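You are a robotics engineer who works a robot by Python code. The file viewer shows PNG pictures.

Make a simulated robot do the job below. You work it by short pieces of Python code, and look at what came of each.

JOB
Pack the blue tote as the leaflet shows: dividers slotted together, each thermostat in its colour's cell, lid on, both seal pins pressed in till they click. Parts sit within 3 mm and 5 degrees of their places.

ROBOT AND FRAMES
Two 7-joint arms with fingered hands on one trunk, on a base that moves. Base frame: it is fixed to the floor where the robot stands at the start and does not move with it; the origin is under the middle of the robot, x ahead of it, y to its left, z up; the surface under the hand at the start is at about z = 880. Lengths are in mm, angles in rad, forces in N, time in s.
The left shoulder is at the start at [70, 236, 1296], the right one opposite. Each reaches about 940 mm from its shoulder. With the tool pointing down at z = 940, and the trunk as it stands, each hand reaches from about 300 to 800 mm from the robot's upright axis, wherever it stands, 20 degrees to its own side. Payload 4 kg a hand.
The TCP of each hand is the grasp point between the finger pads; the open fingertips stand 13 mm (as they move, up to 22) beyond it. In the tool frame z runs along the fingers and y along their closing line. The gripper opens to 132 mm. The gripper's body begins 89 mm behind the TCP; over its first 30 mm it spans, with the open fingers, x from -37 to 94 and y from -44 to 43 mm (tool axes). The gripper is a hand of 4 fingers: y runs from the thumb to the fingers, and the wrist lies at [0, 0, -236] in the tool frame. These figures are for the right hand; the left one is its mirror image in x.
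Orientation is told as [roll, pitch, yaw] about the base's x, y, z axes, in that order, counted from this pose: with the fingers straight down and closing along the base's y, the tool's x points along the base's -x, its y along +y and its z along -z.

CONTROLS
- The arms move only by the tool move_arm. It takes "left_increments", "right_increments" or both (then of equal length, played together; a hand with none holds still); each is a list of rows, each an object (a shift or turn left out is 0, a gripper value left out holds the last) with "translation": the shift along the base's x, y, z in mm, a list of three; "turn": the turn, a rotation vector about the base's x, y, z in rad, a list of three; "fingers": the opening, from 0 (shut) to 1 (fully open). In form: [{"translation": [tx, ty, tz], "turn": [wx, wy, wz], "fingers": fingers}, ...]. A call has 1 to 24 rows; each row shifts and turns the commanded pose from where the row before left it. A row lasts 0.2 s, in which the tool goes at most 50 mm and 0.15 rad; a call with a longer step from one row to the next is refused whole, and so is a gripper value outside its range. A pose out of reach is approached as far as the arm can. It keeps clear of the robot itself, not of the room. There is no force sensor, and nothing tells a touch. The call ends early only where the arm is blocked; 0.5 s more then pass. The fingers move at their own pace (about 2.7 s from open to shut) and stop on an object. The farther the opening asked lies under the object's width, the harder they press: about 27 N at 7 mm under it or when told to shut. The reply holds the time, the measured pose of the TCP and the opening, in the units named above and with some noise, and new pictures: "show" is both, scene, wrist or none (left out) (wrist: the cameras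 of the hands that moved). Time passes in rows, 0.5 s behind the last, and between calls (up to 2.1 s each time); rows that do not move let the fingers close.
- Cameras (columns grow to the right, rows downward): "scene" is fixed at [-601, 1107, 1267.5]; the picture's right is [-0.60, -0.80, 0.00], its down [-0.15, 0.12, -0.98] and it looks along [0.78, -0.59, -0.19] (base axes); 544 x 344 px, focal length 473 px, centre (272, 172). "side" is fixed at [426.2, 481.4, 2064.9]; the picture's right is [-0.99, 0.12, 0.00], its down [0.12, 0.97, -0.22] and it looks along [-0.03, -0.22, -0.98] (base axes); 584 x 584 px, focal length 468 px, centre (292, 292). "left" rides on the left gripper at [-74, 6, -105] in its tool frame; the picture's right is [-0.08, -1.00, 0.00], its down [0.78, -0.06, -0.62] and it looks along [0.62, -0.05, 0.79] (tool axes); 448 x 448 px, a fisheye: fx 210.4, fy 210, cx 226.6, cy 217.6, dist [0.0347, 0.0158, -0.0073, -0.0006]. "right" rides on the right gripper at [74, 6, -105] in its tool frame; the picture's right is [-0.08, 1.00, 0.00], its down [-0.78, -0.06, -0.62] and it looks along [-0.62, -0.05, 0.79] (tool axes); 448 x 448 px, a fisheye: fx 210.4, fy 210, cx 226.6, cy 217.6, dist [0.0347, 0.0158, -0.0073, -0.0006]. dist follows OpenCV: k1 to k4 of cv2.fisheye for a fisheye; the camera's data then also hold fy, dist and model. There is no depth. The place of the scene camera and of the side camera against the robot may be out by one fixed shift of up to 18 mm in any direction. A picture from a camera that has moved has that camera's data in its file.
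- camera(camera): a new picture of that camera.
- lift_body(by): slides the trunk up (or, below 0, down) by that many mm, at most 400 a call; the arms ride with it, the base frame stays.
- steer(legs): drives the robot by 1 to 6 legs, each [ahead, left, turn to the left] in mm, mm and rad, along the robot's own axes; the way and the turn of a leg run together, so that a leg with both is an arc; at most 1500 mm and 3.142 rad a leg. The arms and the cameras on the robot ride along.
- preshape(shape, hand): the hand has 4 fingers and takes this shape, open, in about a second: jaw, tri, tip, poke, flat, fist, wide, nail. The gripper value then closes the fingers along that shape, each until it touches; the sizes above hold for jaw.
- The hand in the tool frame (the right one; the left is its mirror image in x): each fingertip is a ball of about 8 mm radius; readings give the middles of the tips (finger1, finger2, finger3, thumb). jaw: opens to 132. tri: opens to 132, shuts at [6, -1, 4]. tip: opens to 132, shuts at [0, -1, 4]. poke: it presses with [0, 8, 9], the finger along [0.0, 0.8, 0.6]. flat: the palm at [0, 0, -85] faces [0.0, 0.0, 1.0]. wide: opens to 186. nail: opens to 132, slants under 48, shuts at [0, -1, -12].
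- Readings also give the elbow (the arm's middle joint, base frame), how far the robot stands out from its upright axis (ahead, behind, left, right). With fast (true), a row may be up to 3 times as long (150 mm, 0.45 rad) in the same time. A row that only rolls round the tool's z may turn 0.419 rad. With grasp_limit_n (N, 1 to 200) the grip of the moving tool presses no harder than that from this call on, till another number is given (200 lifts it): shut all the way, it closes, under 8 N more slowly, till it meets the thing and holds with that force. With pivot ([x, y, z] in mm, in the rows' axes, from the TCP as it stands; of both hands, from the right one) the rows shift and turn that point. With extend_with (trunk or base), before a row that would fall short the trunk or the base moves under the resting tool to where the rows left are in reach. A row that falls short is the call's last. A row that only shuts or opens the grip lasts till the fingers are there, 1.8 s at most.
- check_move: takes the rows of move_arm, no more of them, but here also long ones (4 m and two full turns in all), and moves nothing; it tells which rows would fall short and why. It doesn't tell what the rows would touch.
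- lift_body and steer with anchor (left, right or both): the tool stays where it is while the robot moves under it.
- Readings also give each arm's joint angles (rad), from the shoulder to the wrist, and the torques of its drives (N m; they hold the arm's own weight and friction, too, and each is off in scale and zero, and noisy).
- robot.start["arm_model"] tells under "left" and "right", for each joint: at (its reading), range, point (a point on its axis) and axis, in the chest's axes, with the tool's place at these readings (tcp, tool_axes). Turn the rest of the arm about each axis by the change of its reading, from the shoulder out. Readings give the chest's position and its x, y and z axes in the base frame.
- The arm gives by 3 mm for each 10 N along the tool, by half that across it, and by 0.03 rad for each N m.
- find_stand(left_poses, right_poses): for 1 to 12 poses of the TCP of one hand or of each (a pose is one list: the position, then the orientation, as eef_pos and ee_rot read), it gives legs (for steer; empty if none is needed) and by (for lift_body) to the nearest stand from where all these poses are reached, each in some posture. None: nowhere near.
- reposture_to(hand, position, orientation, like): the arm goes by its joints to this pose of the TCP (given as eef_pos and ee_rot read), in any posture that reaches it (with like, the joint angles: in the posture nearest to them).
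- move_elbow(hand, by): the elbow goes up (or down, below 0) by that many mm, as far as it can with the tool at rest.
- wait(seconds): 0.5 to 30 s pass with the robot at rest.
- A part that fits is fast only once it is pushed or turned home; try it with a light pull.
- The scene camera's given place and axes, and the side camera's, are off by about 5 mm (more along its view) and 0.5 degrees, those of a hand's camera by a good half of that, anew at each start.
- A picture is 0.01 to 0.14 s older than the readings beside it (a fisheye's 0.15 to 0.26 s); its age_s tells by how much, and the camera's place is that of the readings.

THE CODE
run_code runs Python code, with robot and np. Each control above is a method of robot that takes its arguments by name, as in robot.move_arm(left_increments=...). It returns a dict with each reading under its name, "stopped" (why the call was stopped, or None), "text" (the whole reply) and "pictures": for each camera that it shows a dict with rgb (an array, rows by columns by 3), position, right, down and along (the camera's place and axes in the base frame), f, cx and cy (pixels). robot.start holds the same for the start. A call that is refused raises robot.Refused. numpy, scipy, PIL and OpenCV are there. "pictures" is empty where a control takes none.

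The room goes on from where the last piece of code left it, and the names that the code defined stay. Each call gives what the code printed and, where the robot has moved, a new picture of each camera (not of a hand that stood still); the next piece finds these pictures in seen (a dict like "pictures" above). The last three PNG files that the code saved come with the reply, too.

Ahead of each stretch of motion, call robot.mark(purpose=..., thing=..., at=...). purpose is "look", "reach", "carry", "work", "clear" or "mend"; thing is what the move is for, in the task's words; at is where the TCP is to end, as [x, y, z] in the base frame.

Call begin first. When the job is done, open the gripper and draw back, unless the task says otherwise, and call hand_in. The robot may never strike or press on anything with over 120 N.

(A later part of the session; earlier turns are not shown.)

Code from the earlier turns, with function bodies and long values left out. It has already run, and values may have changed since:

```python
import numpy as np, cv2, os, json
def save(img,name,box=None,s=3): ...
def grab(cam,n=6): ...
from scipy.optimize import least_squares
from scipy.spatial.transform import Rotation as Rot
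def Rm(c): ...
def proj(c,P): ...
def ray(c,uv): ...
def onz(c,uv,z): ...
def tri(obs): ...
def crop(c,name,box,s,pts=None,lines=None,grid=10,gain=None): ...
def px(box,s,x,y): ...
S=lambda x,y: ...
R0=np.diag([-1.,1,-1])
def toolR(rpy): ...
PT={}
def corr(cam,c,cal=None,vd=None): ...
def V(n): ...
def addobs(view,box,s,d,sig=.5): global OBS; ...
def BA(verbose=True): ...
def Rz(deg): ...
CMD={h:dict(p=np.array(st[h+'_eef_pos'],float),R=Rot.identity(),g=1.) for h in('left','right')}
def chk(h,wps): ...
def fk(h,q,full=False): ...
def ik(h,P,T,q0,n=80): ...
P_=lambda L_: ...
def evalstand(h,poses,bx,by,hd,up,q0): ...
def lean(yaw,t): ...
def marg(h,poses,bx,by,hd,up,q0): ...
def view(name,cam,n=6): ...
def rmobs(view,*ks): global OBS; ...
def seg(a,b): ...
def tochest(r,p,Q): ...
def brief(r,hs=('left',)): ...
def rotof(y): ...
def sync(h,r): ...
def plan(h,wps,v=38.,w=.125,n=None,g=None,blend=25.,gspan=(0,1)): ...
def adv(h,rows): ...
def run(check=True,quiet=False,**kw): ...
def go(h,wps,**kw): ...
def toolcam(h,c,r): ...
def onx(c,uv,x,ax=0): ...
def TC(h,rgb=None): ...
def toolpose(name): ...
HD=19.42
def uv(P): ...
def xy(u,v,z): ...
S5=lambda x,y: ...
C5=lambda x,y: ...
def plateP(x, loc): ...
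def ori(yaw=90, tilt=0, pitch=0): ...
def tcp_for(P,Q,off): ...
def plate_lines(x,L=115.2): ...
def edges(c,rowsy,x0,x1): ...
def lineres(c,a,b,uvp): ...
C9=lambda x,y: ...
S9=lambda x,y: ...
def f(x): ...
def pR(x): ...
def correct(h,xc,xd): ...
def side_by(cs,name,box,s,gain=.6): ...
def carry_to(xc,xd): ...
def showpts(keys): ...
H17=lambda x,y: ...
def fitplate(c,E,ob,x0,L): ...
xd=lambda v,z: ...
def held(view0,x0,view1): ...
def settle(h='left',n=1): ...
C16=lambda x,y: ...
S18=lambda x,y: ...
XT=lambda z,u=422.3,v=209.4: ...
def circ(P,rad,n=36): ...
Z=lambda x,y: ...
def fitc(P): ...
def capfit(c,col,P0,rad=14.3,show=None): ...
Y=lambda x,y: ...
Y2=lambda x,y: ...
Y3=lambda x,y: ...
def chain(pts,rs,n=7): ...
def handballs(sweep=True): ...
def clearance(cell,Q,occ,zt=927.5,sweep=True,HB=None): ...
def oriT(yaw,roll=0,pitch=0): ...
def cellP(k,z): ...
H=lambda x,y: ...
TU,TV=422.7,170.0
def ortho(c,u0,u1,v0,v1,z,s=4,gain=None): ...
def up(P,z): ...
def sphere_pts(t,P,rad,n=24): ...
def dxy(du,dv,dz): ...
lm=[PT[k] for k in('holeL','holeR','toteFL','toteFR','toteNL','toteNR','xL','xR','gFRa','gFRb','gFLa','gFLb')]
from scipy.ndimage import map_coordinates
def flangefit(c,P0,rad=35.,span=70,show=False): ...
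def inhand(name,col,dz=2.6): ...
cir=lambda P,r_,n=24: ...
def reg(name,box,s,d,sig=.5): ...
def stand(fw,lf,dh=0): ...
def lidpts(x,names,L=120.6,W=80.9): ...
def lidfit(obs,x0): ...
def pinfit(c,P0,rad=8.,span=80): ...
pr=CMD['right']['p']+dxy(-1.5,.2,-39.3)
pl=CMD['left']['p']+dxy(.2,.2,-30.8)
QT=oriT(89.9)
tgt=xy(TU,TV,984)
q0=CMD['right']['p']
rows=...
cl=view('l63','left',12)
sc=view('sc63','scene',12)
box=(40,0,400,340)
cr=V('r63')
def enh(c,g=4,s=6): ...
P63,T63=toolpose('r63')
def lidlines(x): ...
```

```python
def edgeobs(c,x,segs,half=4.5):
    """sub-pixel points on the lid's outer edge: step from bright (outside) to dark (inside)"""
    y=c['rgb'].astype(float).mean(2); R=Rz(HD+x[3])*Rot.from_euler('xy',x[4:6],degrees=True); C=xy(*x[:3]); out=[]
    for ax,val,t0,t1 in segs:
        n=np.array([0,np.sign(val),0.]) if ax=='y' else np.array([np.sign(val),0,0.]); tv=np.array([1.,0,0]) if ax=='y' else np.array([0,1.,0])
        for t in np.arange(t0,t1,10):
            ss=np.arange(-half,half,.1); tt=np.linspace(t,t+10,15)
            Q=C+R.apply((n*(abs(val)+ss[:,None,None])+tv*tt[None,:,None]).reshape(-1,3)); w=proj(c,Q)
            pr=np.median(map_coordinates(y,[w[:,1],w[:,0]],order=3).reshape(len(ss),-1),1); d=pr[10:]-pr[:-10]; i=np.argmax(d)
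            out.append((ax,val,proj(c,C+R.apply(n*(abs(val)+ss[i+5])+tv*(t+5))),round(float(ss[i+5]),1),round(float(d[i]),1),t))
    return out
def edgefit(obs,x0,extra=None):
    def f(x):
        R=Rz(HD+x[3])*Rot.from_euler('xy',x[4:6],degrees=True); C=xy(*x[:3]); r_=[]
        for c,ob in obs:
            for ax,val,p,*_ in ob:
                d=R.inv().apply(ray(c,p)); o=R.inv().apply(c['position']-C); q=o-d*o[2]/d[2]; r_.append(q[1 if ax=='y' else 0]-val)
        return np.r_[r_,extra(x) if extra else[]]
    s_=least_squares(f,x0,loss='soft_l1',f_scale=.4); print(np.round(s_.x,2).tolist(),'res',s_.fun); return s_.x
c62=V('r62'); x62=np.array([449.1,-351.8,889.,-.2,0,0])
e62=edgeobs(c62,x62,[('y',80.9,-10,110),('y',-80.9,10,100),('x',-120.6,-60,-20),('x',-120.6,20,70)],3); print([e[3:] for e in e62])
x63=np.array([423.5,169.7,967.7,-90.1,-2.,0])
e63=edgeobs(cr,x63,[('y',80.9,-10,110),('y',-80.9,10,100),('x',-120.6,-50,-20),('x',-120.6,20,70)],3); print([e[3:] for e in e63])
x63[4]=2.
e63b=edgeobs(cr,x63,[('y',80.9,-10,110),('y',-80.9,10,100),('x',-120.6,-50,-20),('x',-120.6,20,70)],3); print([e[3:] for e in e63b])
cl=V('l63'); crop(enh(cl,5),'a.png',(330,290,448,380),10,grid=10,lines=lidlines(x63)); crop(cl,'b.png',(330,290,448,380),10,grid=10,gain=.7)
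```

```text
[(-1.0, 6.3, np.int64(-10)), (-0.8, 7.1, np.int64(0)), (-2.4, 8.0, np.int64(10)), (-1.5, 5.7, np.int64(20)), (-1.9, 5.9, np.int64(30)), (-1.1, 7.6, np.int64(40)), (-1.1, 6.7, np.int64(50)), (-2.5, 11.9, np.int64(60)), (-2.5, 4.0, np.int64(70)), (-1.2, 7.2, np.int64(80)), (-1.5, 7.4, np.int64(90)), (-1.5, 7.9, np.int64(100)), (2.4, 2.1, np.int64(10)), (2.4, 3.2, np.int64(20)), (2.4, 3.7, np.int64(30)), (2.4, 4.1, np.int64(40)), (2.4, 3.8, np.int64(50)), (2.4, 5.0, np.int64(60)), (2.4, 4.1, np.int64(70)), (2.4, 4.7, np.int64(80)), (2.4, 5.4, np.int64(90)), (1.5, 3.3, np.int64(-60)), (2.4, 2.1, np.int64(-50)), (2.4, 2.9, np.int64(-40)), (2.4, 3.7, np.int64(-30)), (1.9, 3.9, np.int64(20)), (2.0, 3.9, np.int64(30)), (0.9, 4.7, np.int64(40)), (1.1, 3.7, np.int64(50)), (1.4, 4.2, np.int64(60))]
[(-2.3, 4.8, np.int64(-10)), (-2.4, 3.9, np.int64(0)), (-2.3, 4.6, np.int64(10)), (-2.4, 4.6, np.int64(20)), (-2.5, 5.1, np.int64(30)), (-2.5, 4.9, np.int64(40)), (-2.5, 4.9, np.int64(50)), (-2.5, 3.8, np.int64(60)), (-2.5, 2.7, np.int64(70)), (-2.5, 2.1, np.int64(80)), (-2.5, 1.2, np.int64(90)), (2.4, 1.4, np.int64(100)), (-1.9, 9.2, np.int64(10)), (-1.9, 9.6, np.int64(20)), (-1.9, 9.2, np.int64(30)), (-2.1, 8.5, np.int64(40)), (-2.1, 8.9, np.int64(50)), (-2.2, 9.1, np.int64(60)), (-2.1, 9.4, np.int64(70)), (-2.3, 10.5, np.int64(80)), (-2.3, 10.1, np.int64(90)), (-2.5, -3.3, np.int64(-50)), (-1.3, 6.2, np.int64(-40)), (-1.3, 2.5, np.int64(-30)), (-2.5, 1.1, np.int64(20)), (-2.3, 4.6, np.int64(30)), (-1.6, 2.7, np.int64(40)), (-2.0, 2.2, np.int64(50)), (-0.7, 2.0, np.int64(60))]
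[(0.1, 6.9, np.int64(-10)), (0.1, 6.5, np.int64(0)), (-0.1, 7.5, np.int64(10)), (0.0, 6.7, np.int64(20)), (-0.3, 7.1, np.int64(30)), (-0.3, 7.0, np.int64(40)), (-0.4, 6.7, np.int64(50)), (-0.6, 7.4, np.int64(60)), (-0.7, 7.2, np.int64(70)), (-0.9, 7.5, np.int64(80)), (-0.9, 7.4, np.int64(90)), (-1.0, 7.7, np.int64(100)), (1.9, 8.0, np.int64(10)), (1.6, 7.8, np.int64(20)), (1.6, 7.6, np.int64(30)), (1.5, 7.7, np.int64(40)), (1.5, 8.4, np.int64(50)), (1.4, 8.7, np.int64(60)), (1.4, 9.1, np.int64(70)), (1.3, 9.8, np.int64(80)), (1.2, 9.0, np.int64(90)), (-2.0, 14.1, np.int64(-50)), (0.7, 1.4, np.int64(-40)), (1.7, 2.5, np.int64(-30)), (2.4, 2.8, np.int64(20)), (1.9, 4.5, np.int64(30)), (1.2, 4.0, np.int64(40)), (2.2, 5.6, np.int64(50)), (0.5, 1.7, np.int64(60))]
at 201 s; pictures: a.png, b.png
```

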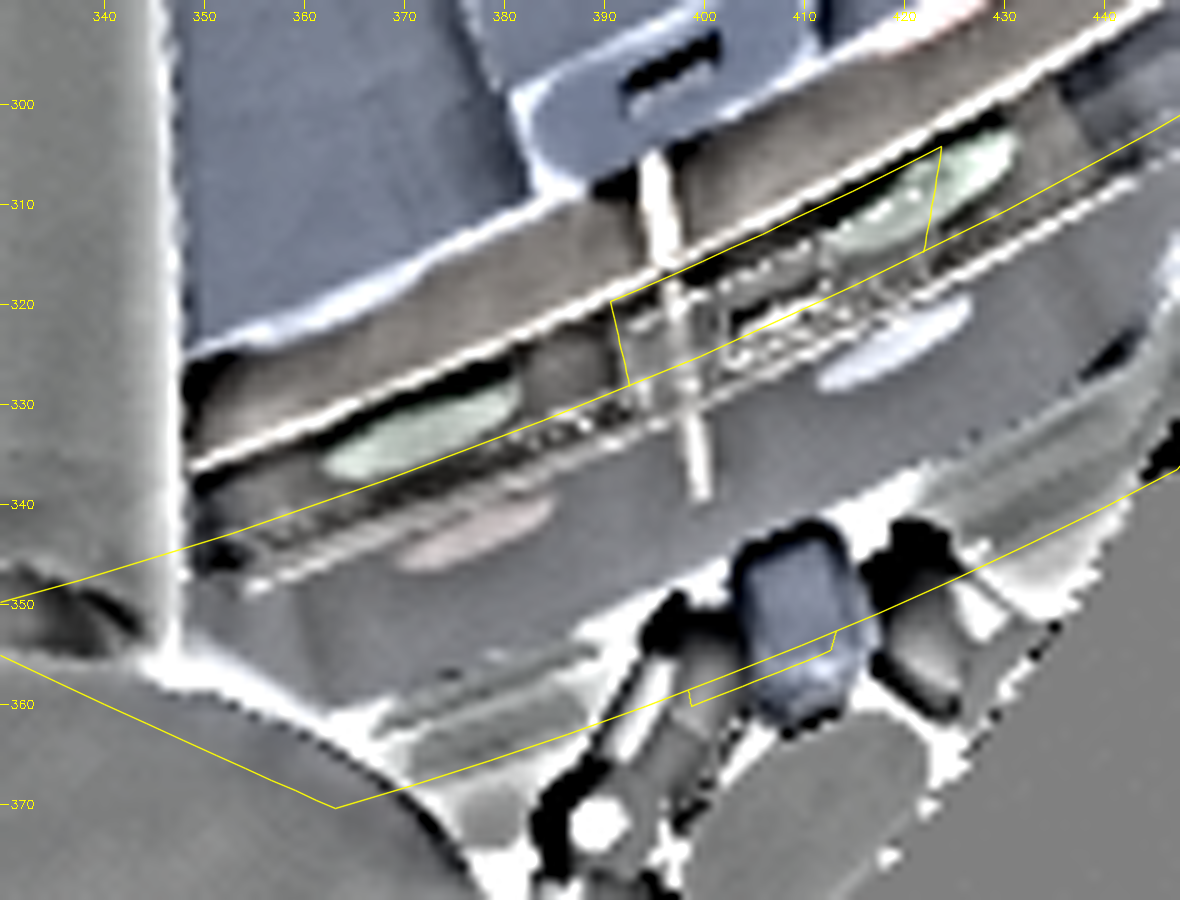

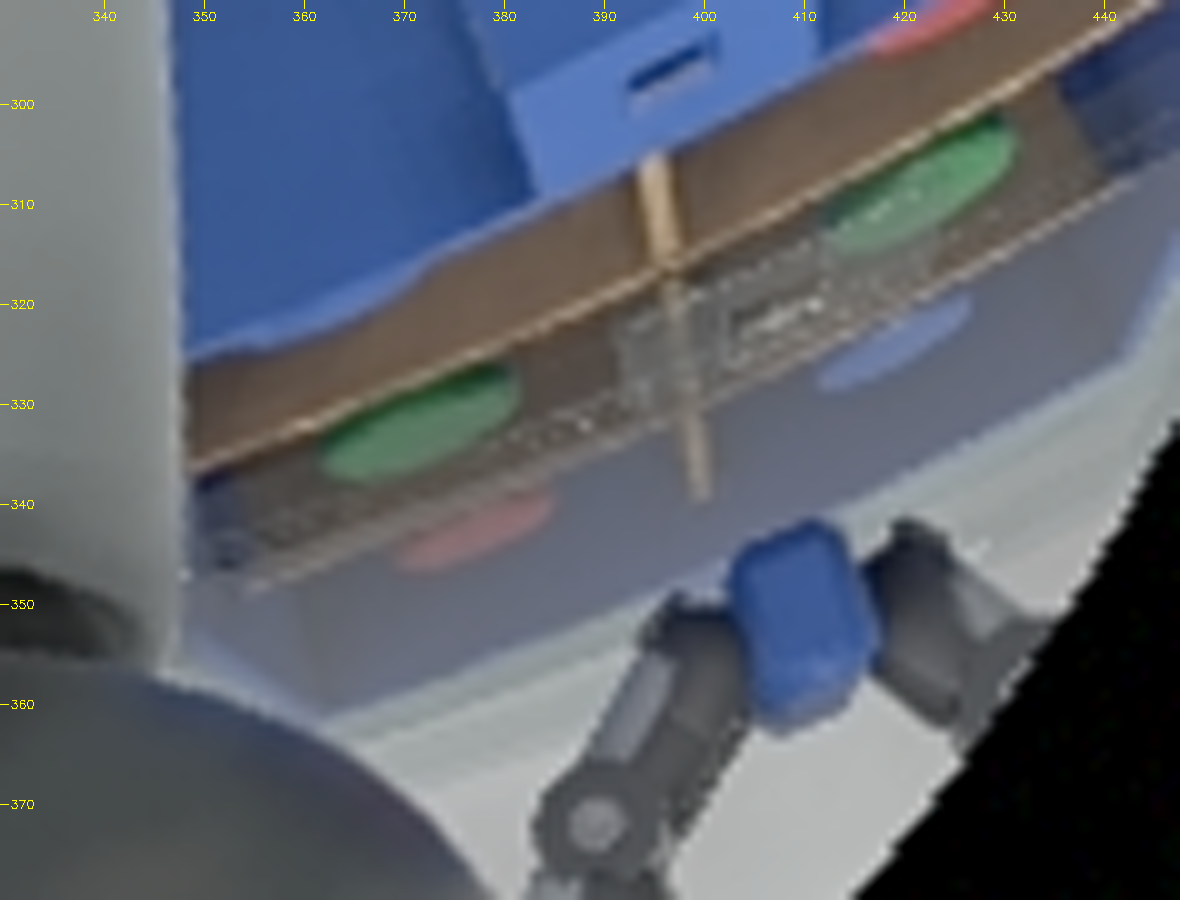

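```python
def lidP(x,q): return xy(*x[:3])+(Rz(HD+x[3])*Rot.from_euler('xy',x[4:6],degrees=True)).apply(q)
def centre_line(c,x,t0,t1,zq):
    im=c['rgb'].astype(float); s_=im[...,2]-im[...,0]; out=[]
    for t in np.arange(t0,t1+1,4):
        ys=np.arange(-13,13,.05); w=proj(c,lidP(x,np.stack([np.full_like(ys,t),ys,np.full_like(ys,zq)],1))); pr=map_coordinates(s_,[w[:,1],w[:,0]],order=1)
        th=(np.percentile(pr,75)+pr.min())/2; i=np.where(pr>th)[0]; out.append((t,round(ys[i[0]],1),round(ys[i[-1]],1)))
    return out
SEG=[('y',80.9,-10,100),('y',-80.9,10,100)]
def fitview(n,x0,hp,box,s,ends):
    c=V(n); x=np.array(x0,float)
    for it in range(2):
        e=edgeobs(c,x,SEG+ends,3.5); e=[k for k in e if k[4]>3.5 and abs(k[3])<2.9]
        ex=lambda x:np.concatenate([(proj(c,lidP(x,q))-px(box,s,*p))*w for q,p,w in hp])
        x=edgefit([(c,e)],x,ex)
    return x
hp62=[((29.6,0,0),(729,592),(2,2)),((-28.7,0,18),(752,970),(2,1)),((27,0,19),(724,657),(2,.3)),((-134.9,0,0),(781,1200),(2,1))]
x62=fitview('r62',[449.1,-353.5,889.5,-.2,0,0],hp62,(40,0,400,340),4,[])
hp63=[((29.6,0,0),(730,590),(2,2)),((-28.7,0,18),(755,968),(2,1)),((27,0,19),(727,655),(2,.3)),((-148.9,0,0),(778,1224),(2,1))]
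x63=fitview('r63',[423,169.7,968.5,-90.1,2,0],hp63,(40,0,400,340),4,[])
crop(cr,'a.png',(195,135,260,315),8,pts=[lidP(x63,q) for q,_,_ in hp63]+[lidP(x63,(-134.9,0,0))],lines=lidlines(x63),gain=.8)
crop(V('l63'),'b.png',(330,290,448,380),10,grid=10,lines=lidlines(x63),gain=.7)
```

```text
[448.69, -353.27, 890.02, -0.44, -0.55, -0.02] res [ 0.3  0.6 -0.7  0.4 -0.5  0.3  0.4 -1.1 -1.   0.4  0.2 -0.   0.  -0.1
 -0.  -0.1  0.1  0.1 -0.9 -0.2  1.1  0.7  0.   0.3 -0.3 -0. ]
[448.68, -353.27, 889.99, -0.45, -0.55, -0.02] res [ 0.4  0.6 -0.8  0.2 -0.5  0.3  0.4 -1.1 -1.1  0.4  0.1 -0.   0.1 -0.1
 -0.  -0.   0.1 -0.  -0.9 -0.2  1.   0.7  0.1  0.3 -0.3 -0. ]
[423.37, 169.9, 968.64, -90.52, 1.55, 0.28] res [-0.1  0.3  0.   0.  -0.   0.1  0.1 -0.  -0.   0.1 -0.  -0.5 -0.3 -0.2
 -0.1 -0.   0.1  0.2  0.2  0.4 -2.6 -0.2 -0.   0.9  0.3  0.2  0.2  0.1]
[423.36, 169.9, 968.66, -90.52, 1.54, 0.29] res [-0.   0.2  0.   0.1  0.   0.1  0.   0.   0.   0.  -0.1 -0.6 -0.3 -0.2
 -0.1 -0.1  0.1  0.1  0.3  0.3 -2.6 -0.2 -0.   0.9  0.3  0.2  0.2  0.1]
at 201 s; pictures: a.png, b.png
```

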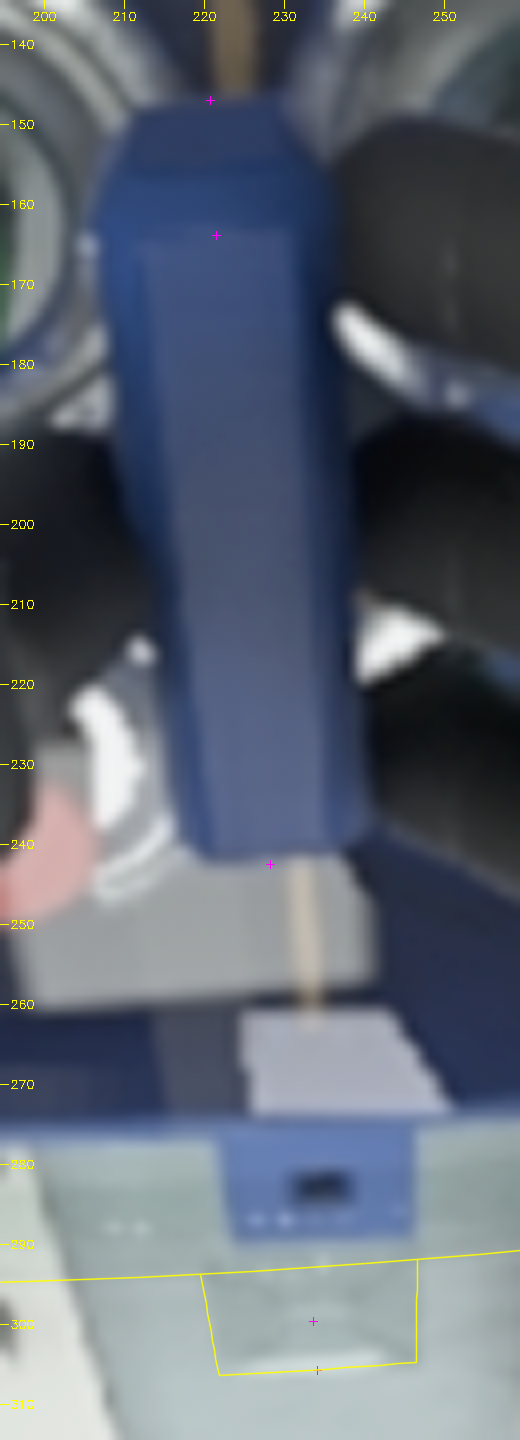

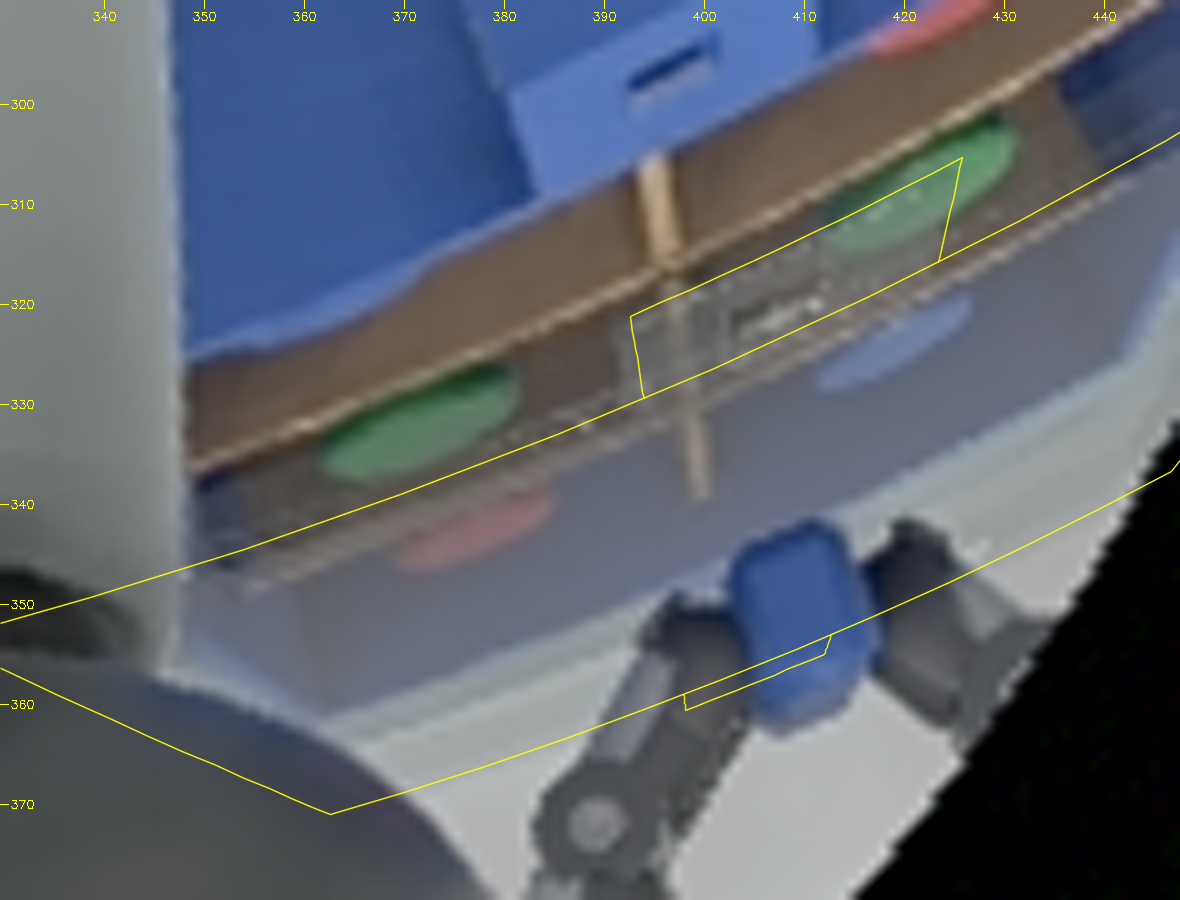

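```python
def about(h,Cp,rv_bench_deg,shift):
    Q=Rot.from_rotvec(Rz(HD).apply(np.radians(rv_bench_deg))); P=toolpose_last[h]
    return CMD[h]['p']+(Q.apply(P-Cp)+Cp-P)+shift, Q*CMD[h]['R']
toolpose_last={'right':P63}
p,Q=about('right',xy(*x63[:3]),[-.15,1.8,.38],dxy(-.6,.1,-11.5))
r=run(right=plan('right',[(p,Q)],n=3)+[{},{}])
cr=view('r64','right',12); cl=view('l64','left',12)
crop(cr,'a.png',(40,0,400,340),4,pts=lm,grid=20)
crop(cl,'b.png',(330,260,448,380),9,grid=10,gain=.7)
```

```text
right cmd [342.  301.  972.5] err [-0.4 -0.7 -0.7] mrad [ 1.6  0.1 -5.7] open 13.3 stopped None
t 201.8 stopped None
right [341.6, 300.3, 971.8] [1.78, 0.06, 109.38] open 13.3 q [1.723, -0.15, -1.944, 1.51, -1.176, 0.201, 0.143] 
  tq [17.2, 1.96, 7.68, -0.77, -0.28, -0.09, -0.09] tips [[23.0, 13.8, 4.9], [-0.2, 12.4, 4.6], [-23.7, 13.2, 5.0], [-0.2, -14.7, 2.8]] chest [-21.6, 33.7, 1347.4]
at 202 s; pictures: scene, right, side, a.png, b.png
```

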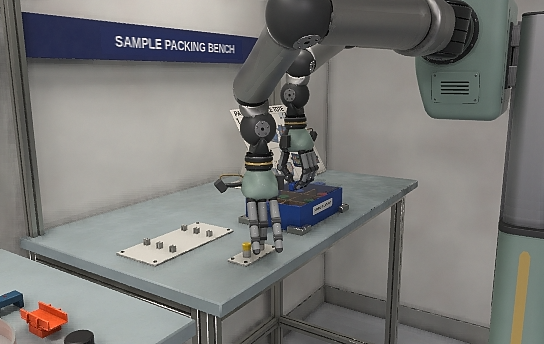

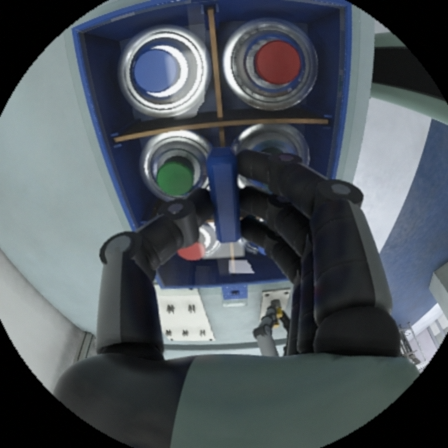

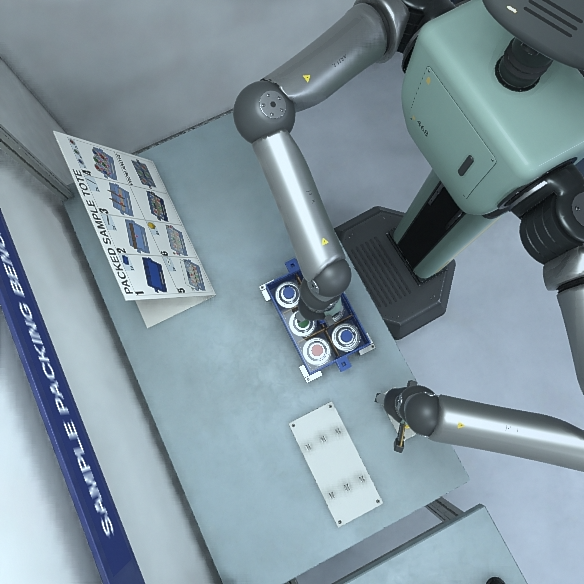

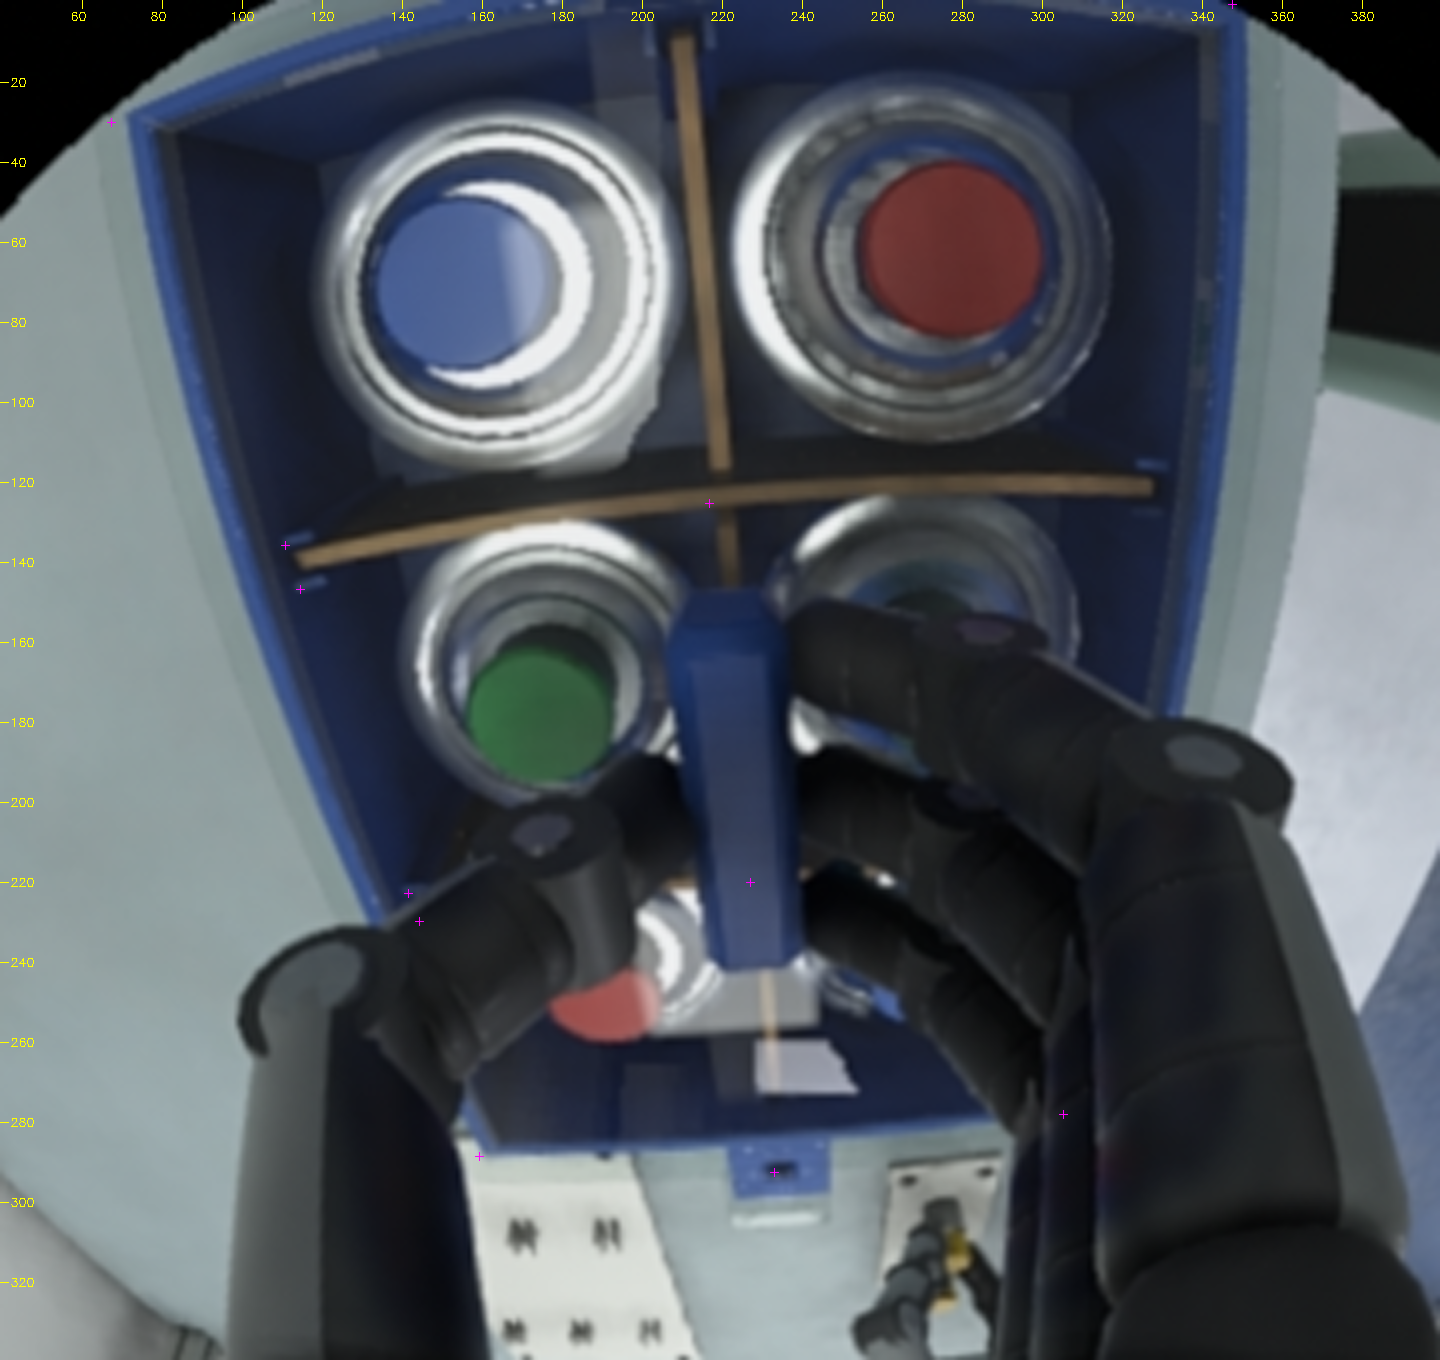

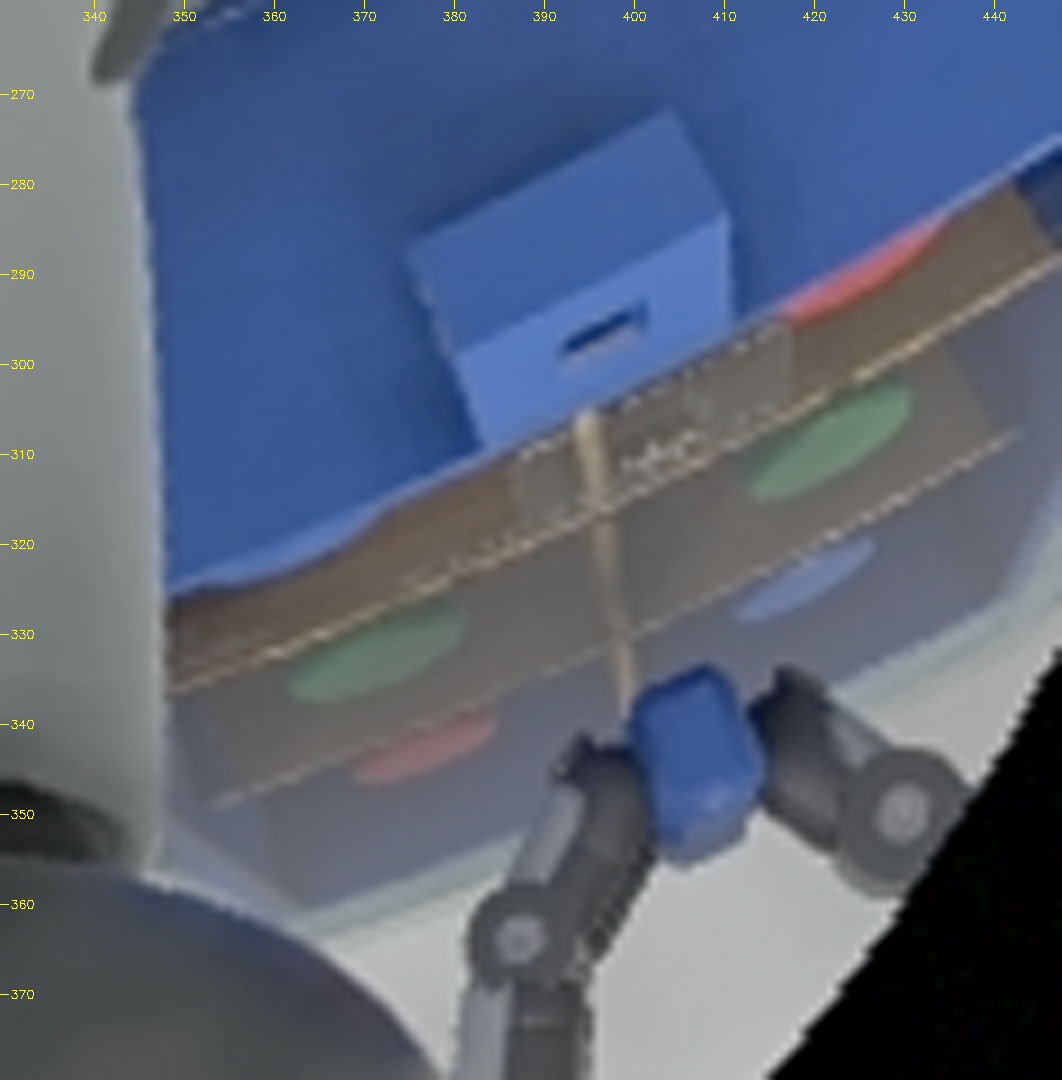

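```python
box=(40,0,400,340)
reg('r64',box,4,{'toteFR':(128,115),'toteFL':(485,1152),'holeL':(779,1169),'xR':(722,495)})
cr=V('r64'); P64,T64=toolpose('r64'); print(uv(P64),np.degrees(Rot.from_matrix(T64@R0.T).as_euler('xyz')))
x64=fitview('r64',[423,170,957.2,-90.3,0,0],hp63,box,4,[])
# the tote's own outer edges, by the same way
def rimedge(c):
    im=c['rgb'].astype(float); s_=im[...,2]-im[...,0]; out=[]
    for sg in(1,-1):
        o=[]
        for t in np.arange(0,110,15):
            ss=np.arange(-4,4,.05); w=proj(c,np.array([xy(TU+sg*(80.9+s),TV-t,947.2) for s in ss])); pr=map_coordinates(s_,[w[:,1],w[:,0]],order=1)
            o.append(round(float(ss[np.where(pr>(pr.max()+pr[-20:].mean())/2)[0][-1]]),1))
        out.append(o)
    return out
print(rimedge(cr))
crop(cr,'a.png',(205,275,265,315),18,lines=lidlines(x64),grid=10)
crop(V('l64'),'b.png',(365,265,430,330),16,grid=10,gain=.7,pts=list(lidpts(x64,['t1','t2','k1','k2']))+[xy(422.6+s*14,318.9,947.2) for s in(1,-1)])
```

```text
r64 [ 1.5  1.3  1.2 -0.7 -2.3  1.2] res [-0.2 -0.3  0.1 -0.1  0.3 -0.2 -0.3  0.6]
[423.8 168.6 974.3] [  1.7   0.1 109.4]
[423.17, 168.64, 957.98, -90.44, -0.01, 0.15] res [ 0.1  0.1  0.   0.1  0.   0.1  0.  -0.   0.   0.  -0.  -0.3 -0.3 -0.2
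 -0.1 -0.1  0.1  0.1  0.3  0.4 -2.6 -0.2 -0.   0.9  0.3  0.2  0.2  0.1]
[423.17, 168.65, 957.96, -90.44, 0.01, 0.16] res [-0.   0.3 -0.1  0.2 -0.  -0.   0.1 -0.  -0.   0.1 -0.1 -0.2 -0.3 -0.2
 -0.  -0.   0.1  0.2  0.3  0.4 -2.6 -0.2 -0.   0.9  0.3  0.2  0.1  0.1]
[[0.8, 0.7, 0.6, 0.5, 0.5, 0.5, 0.4, 0.3], [1.2, 0.9, 0.8, 0.9, 0.9, 0.8, 0.7, 0.7]]
at 202 s; pictures: a.png, b.png
```

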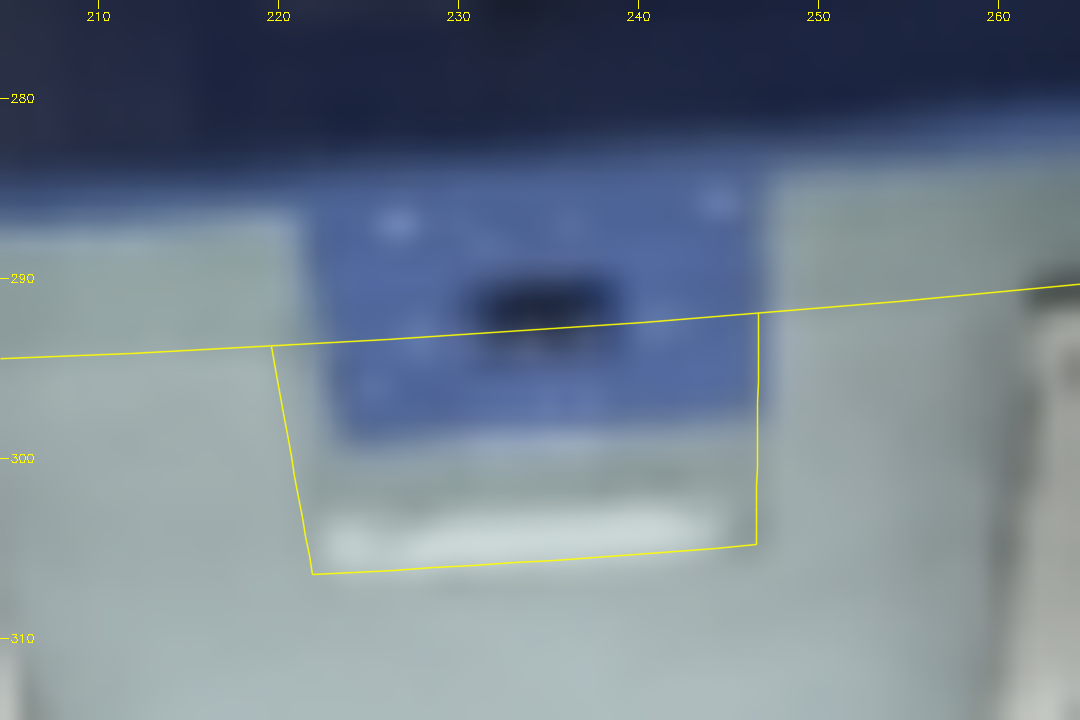

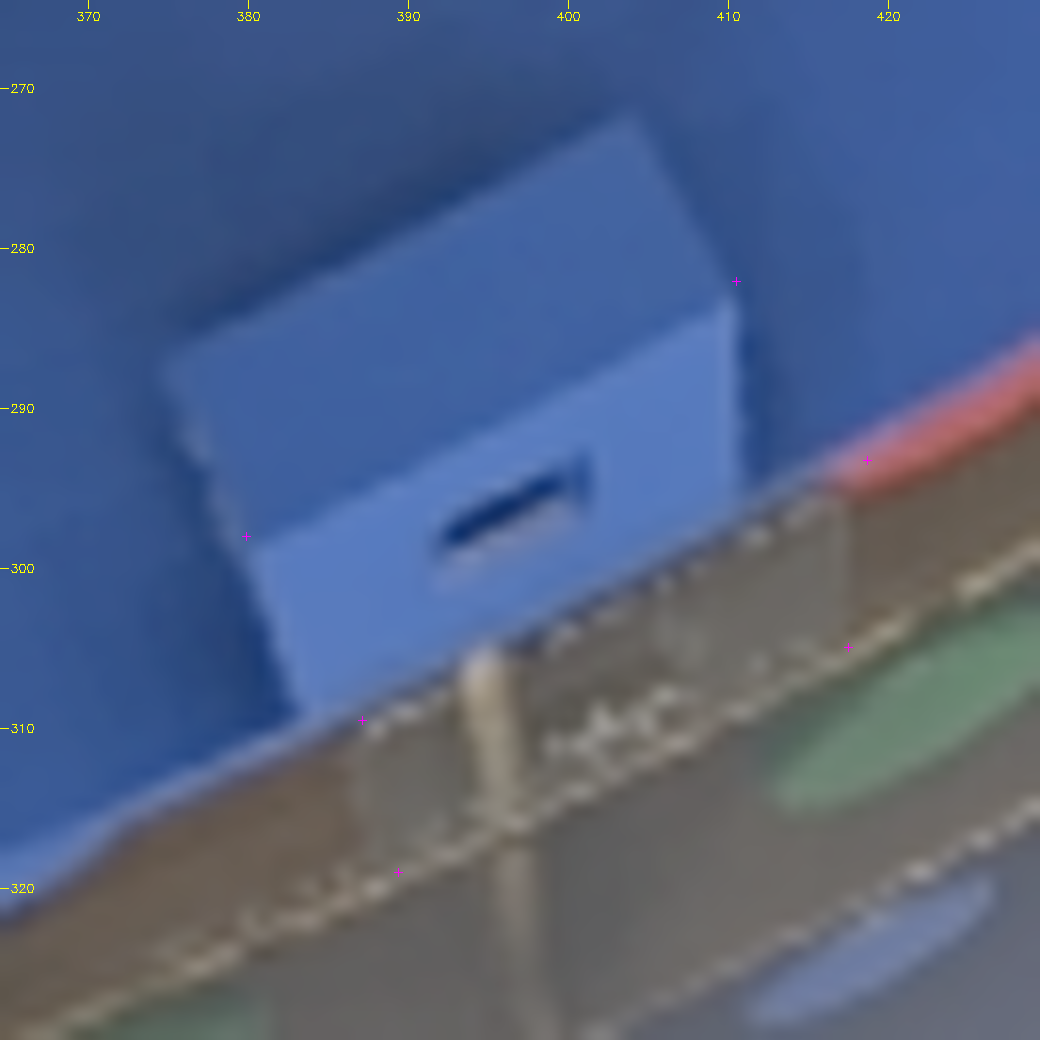

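```python
toolpose_last={'right':P64}
p,Q=about('right',xy(*x64[:3]),[0,0.1,.22],dxy(-.55,1.2,-2.5))
rows=plan('right',[(p,Q)],n=1)+[{'translation':[0,0,-2.5]},{'translation':[0,0,-2.5]},{'translation':[0,0,-2]},{'translation':[0,0,-1.5]},{},{}]
r=run(right=rows)
cr=view('r65','right',12); cl=view('l65','left',12)
crop(cr,'a.png',(40,0,400,340),4,pts=lm,grid=20)
crop(cl,'b.png',(330,260,448,380),9,grid=10,gain=.7)
sc=view('sc65','scene',12); crop(sc,'c.png',(255,160,355,230),12,grid=20,gain=.8)
```

```text
right cmd [341.1 301.9 961.5] err [ 0.1 -1.6  3.2] mrad [ 1.3 -1.8 -2.5] open 13.6 stopped None
t 203.3 stopped None
right [341.2, 300.3, 964.7] [1.78, 0.11, 109.78] open 13.6 q [1.723, -0.164, -1.974, 1.497, -1.15, 0.206, 0.14] 
  tq [13.85, 0.66, 4.64, -0.23, 0.16, 0.17, -0.2] tips [[23.0, 13.8, 4.9], [0.3, 13.5, 3.7], [-23.7, 13.2, 5.0], [-0.2, -14.7, 2.8]] chest [-23.1, 32.4, 1346.4]
at 203 s; pictures: scene, right, side, a.png, b.png, c.png
```

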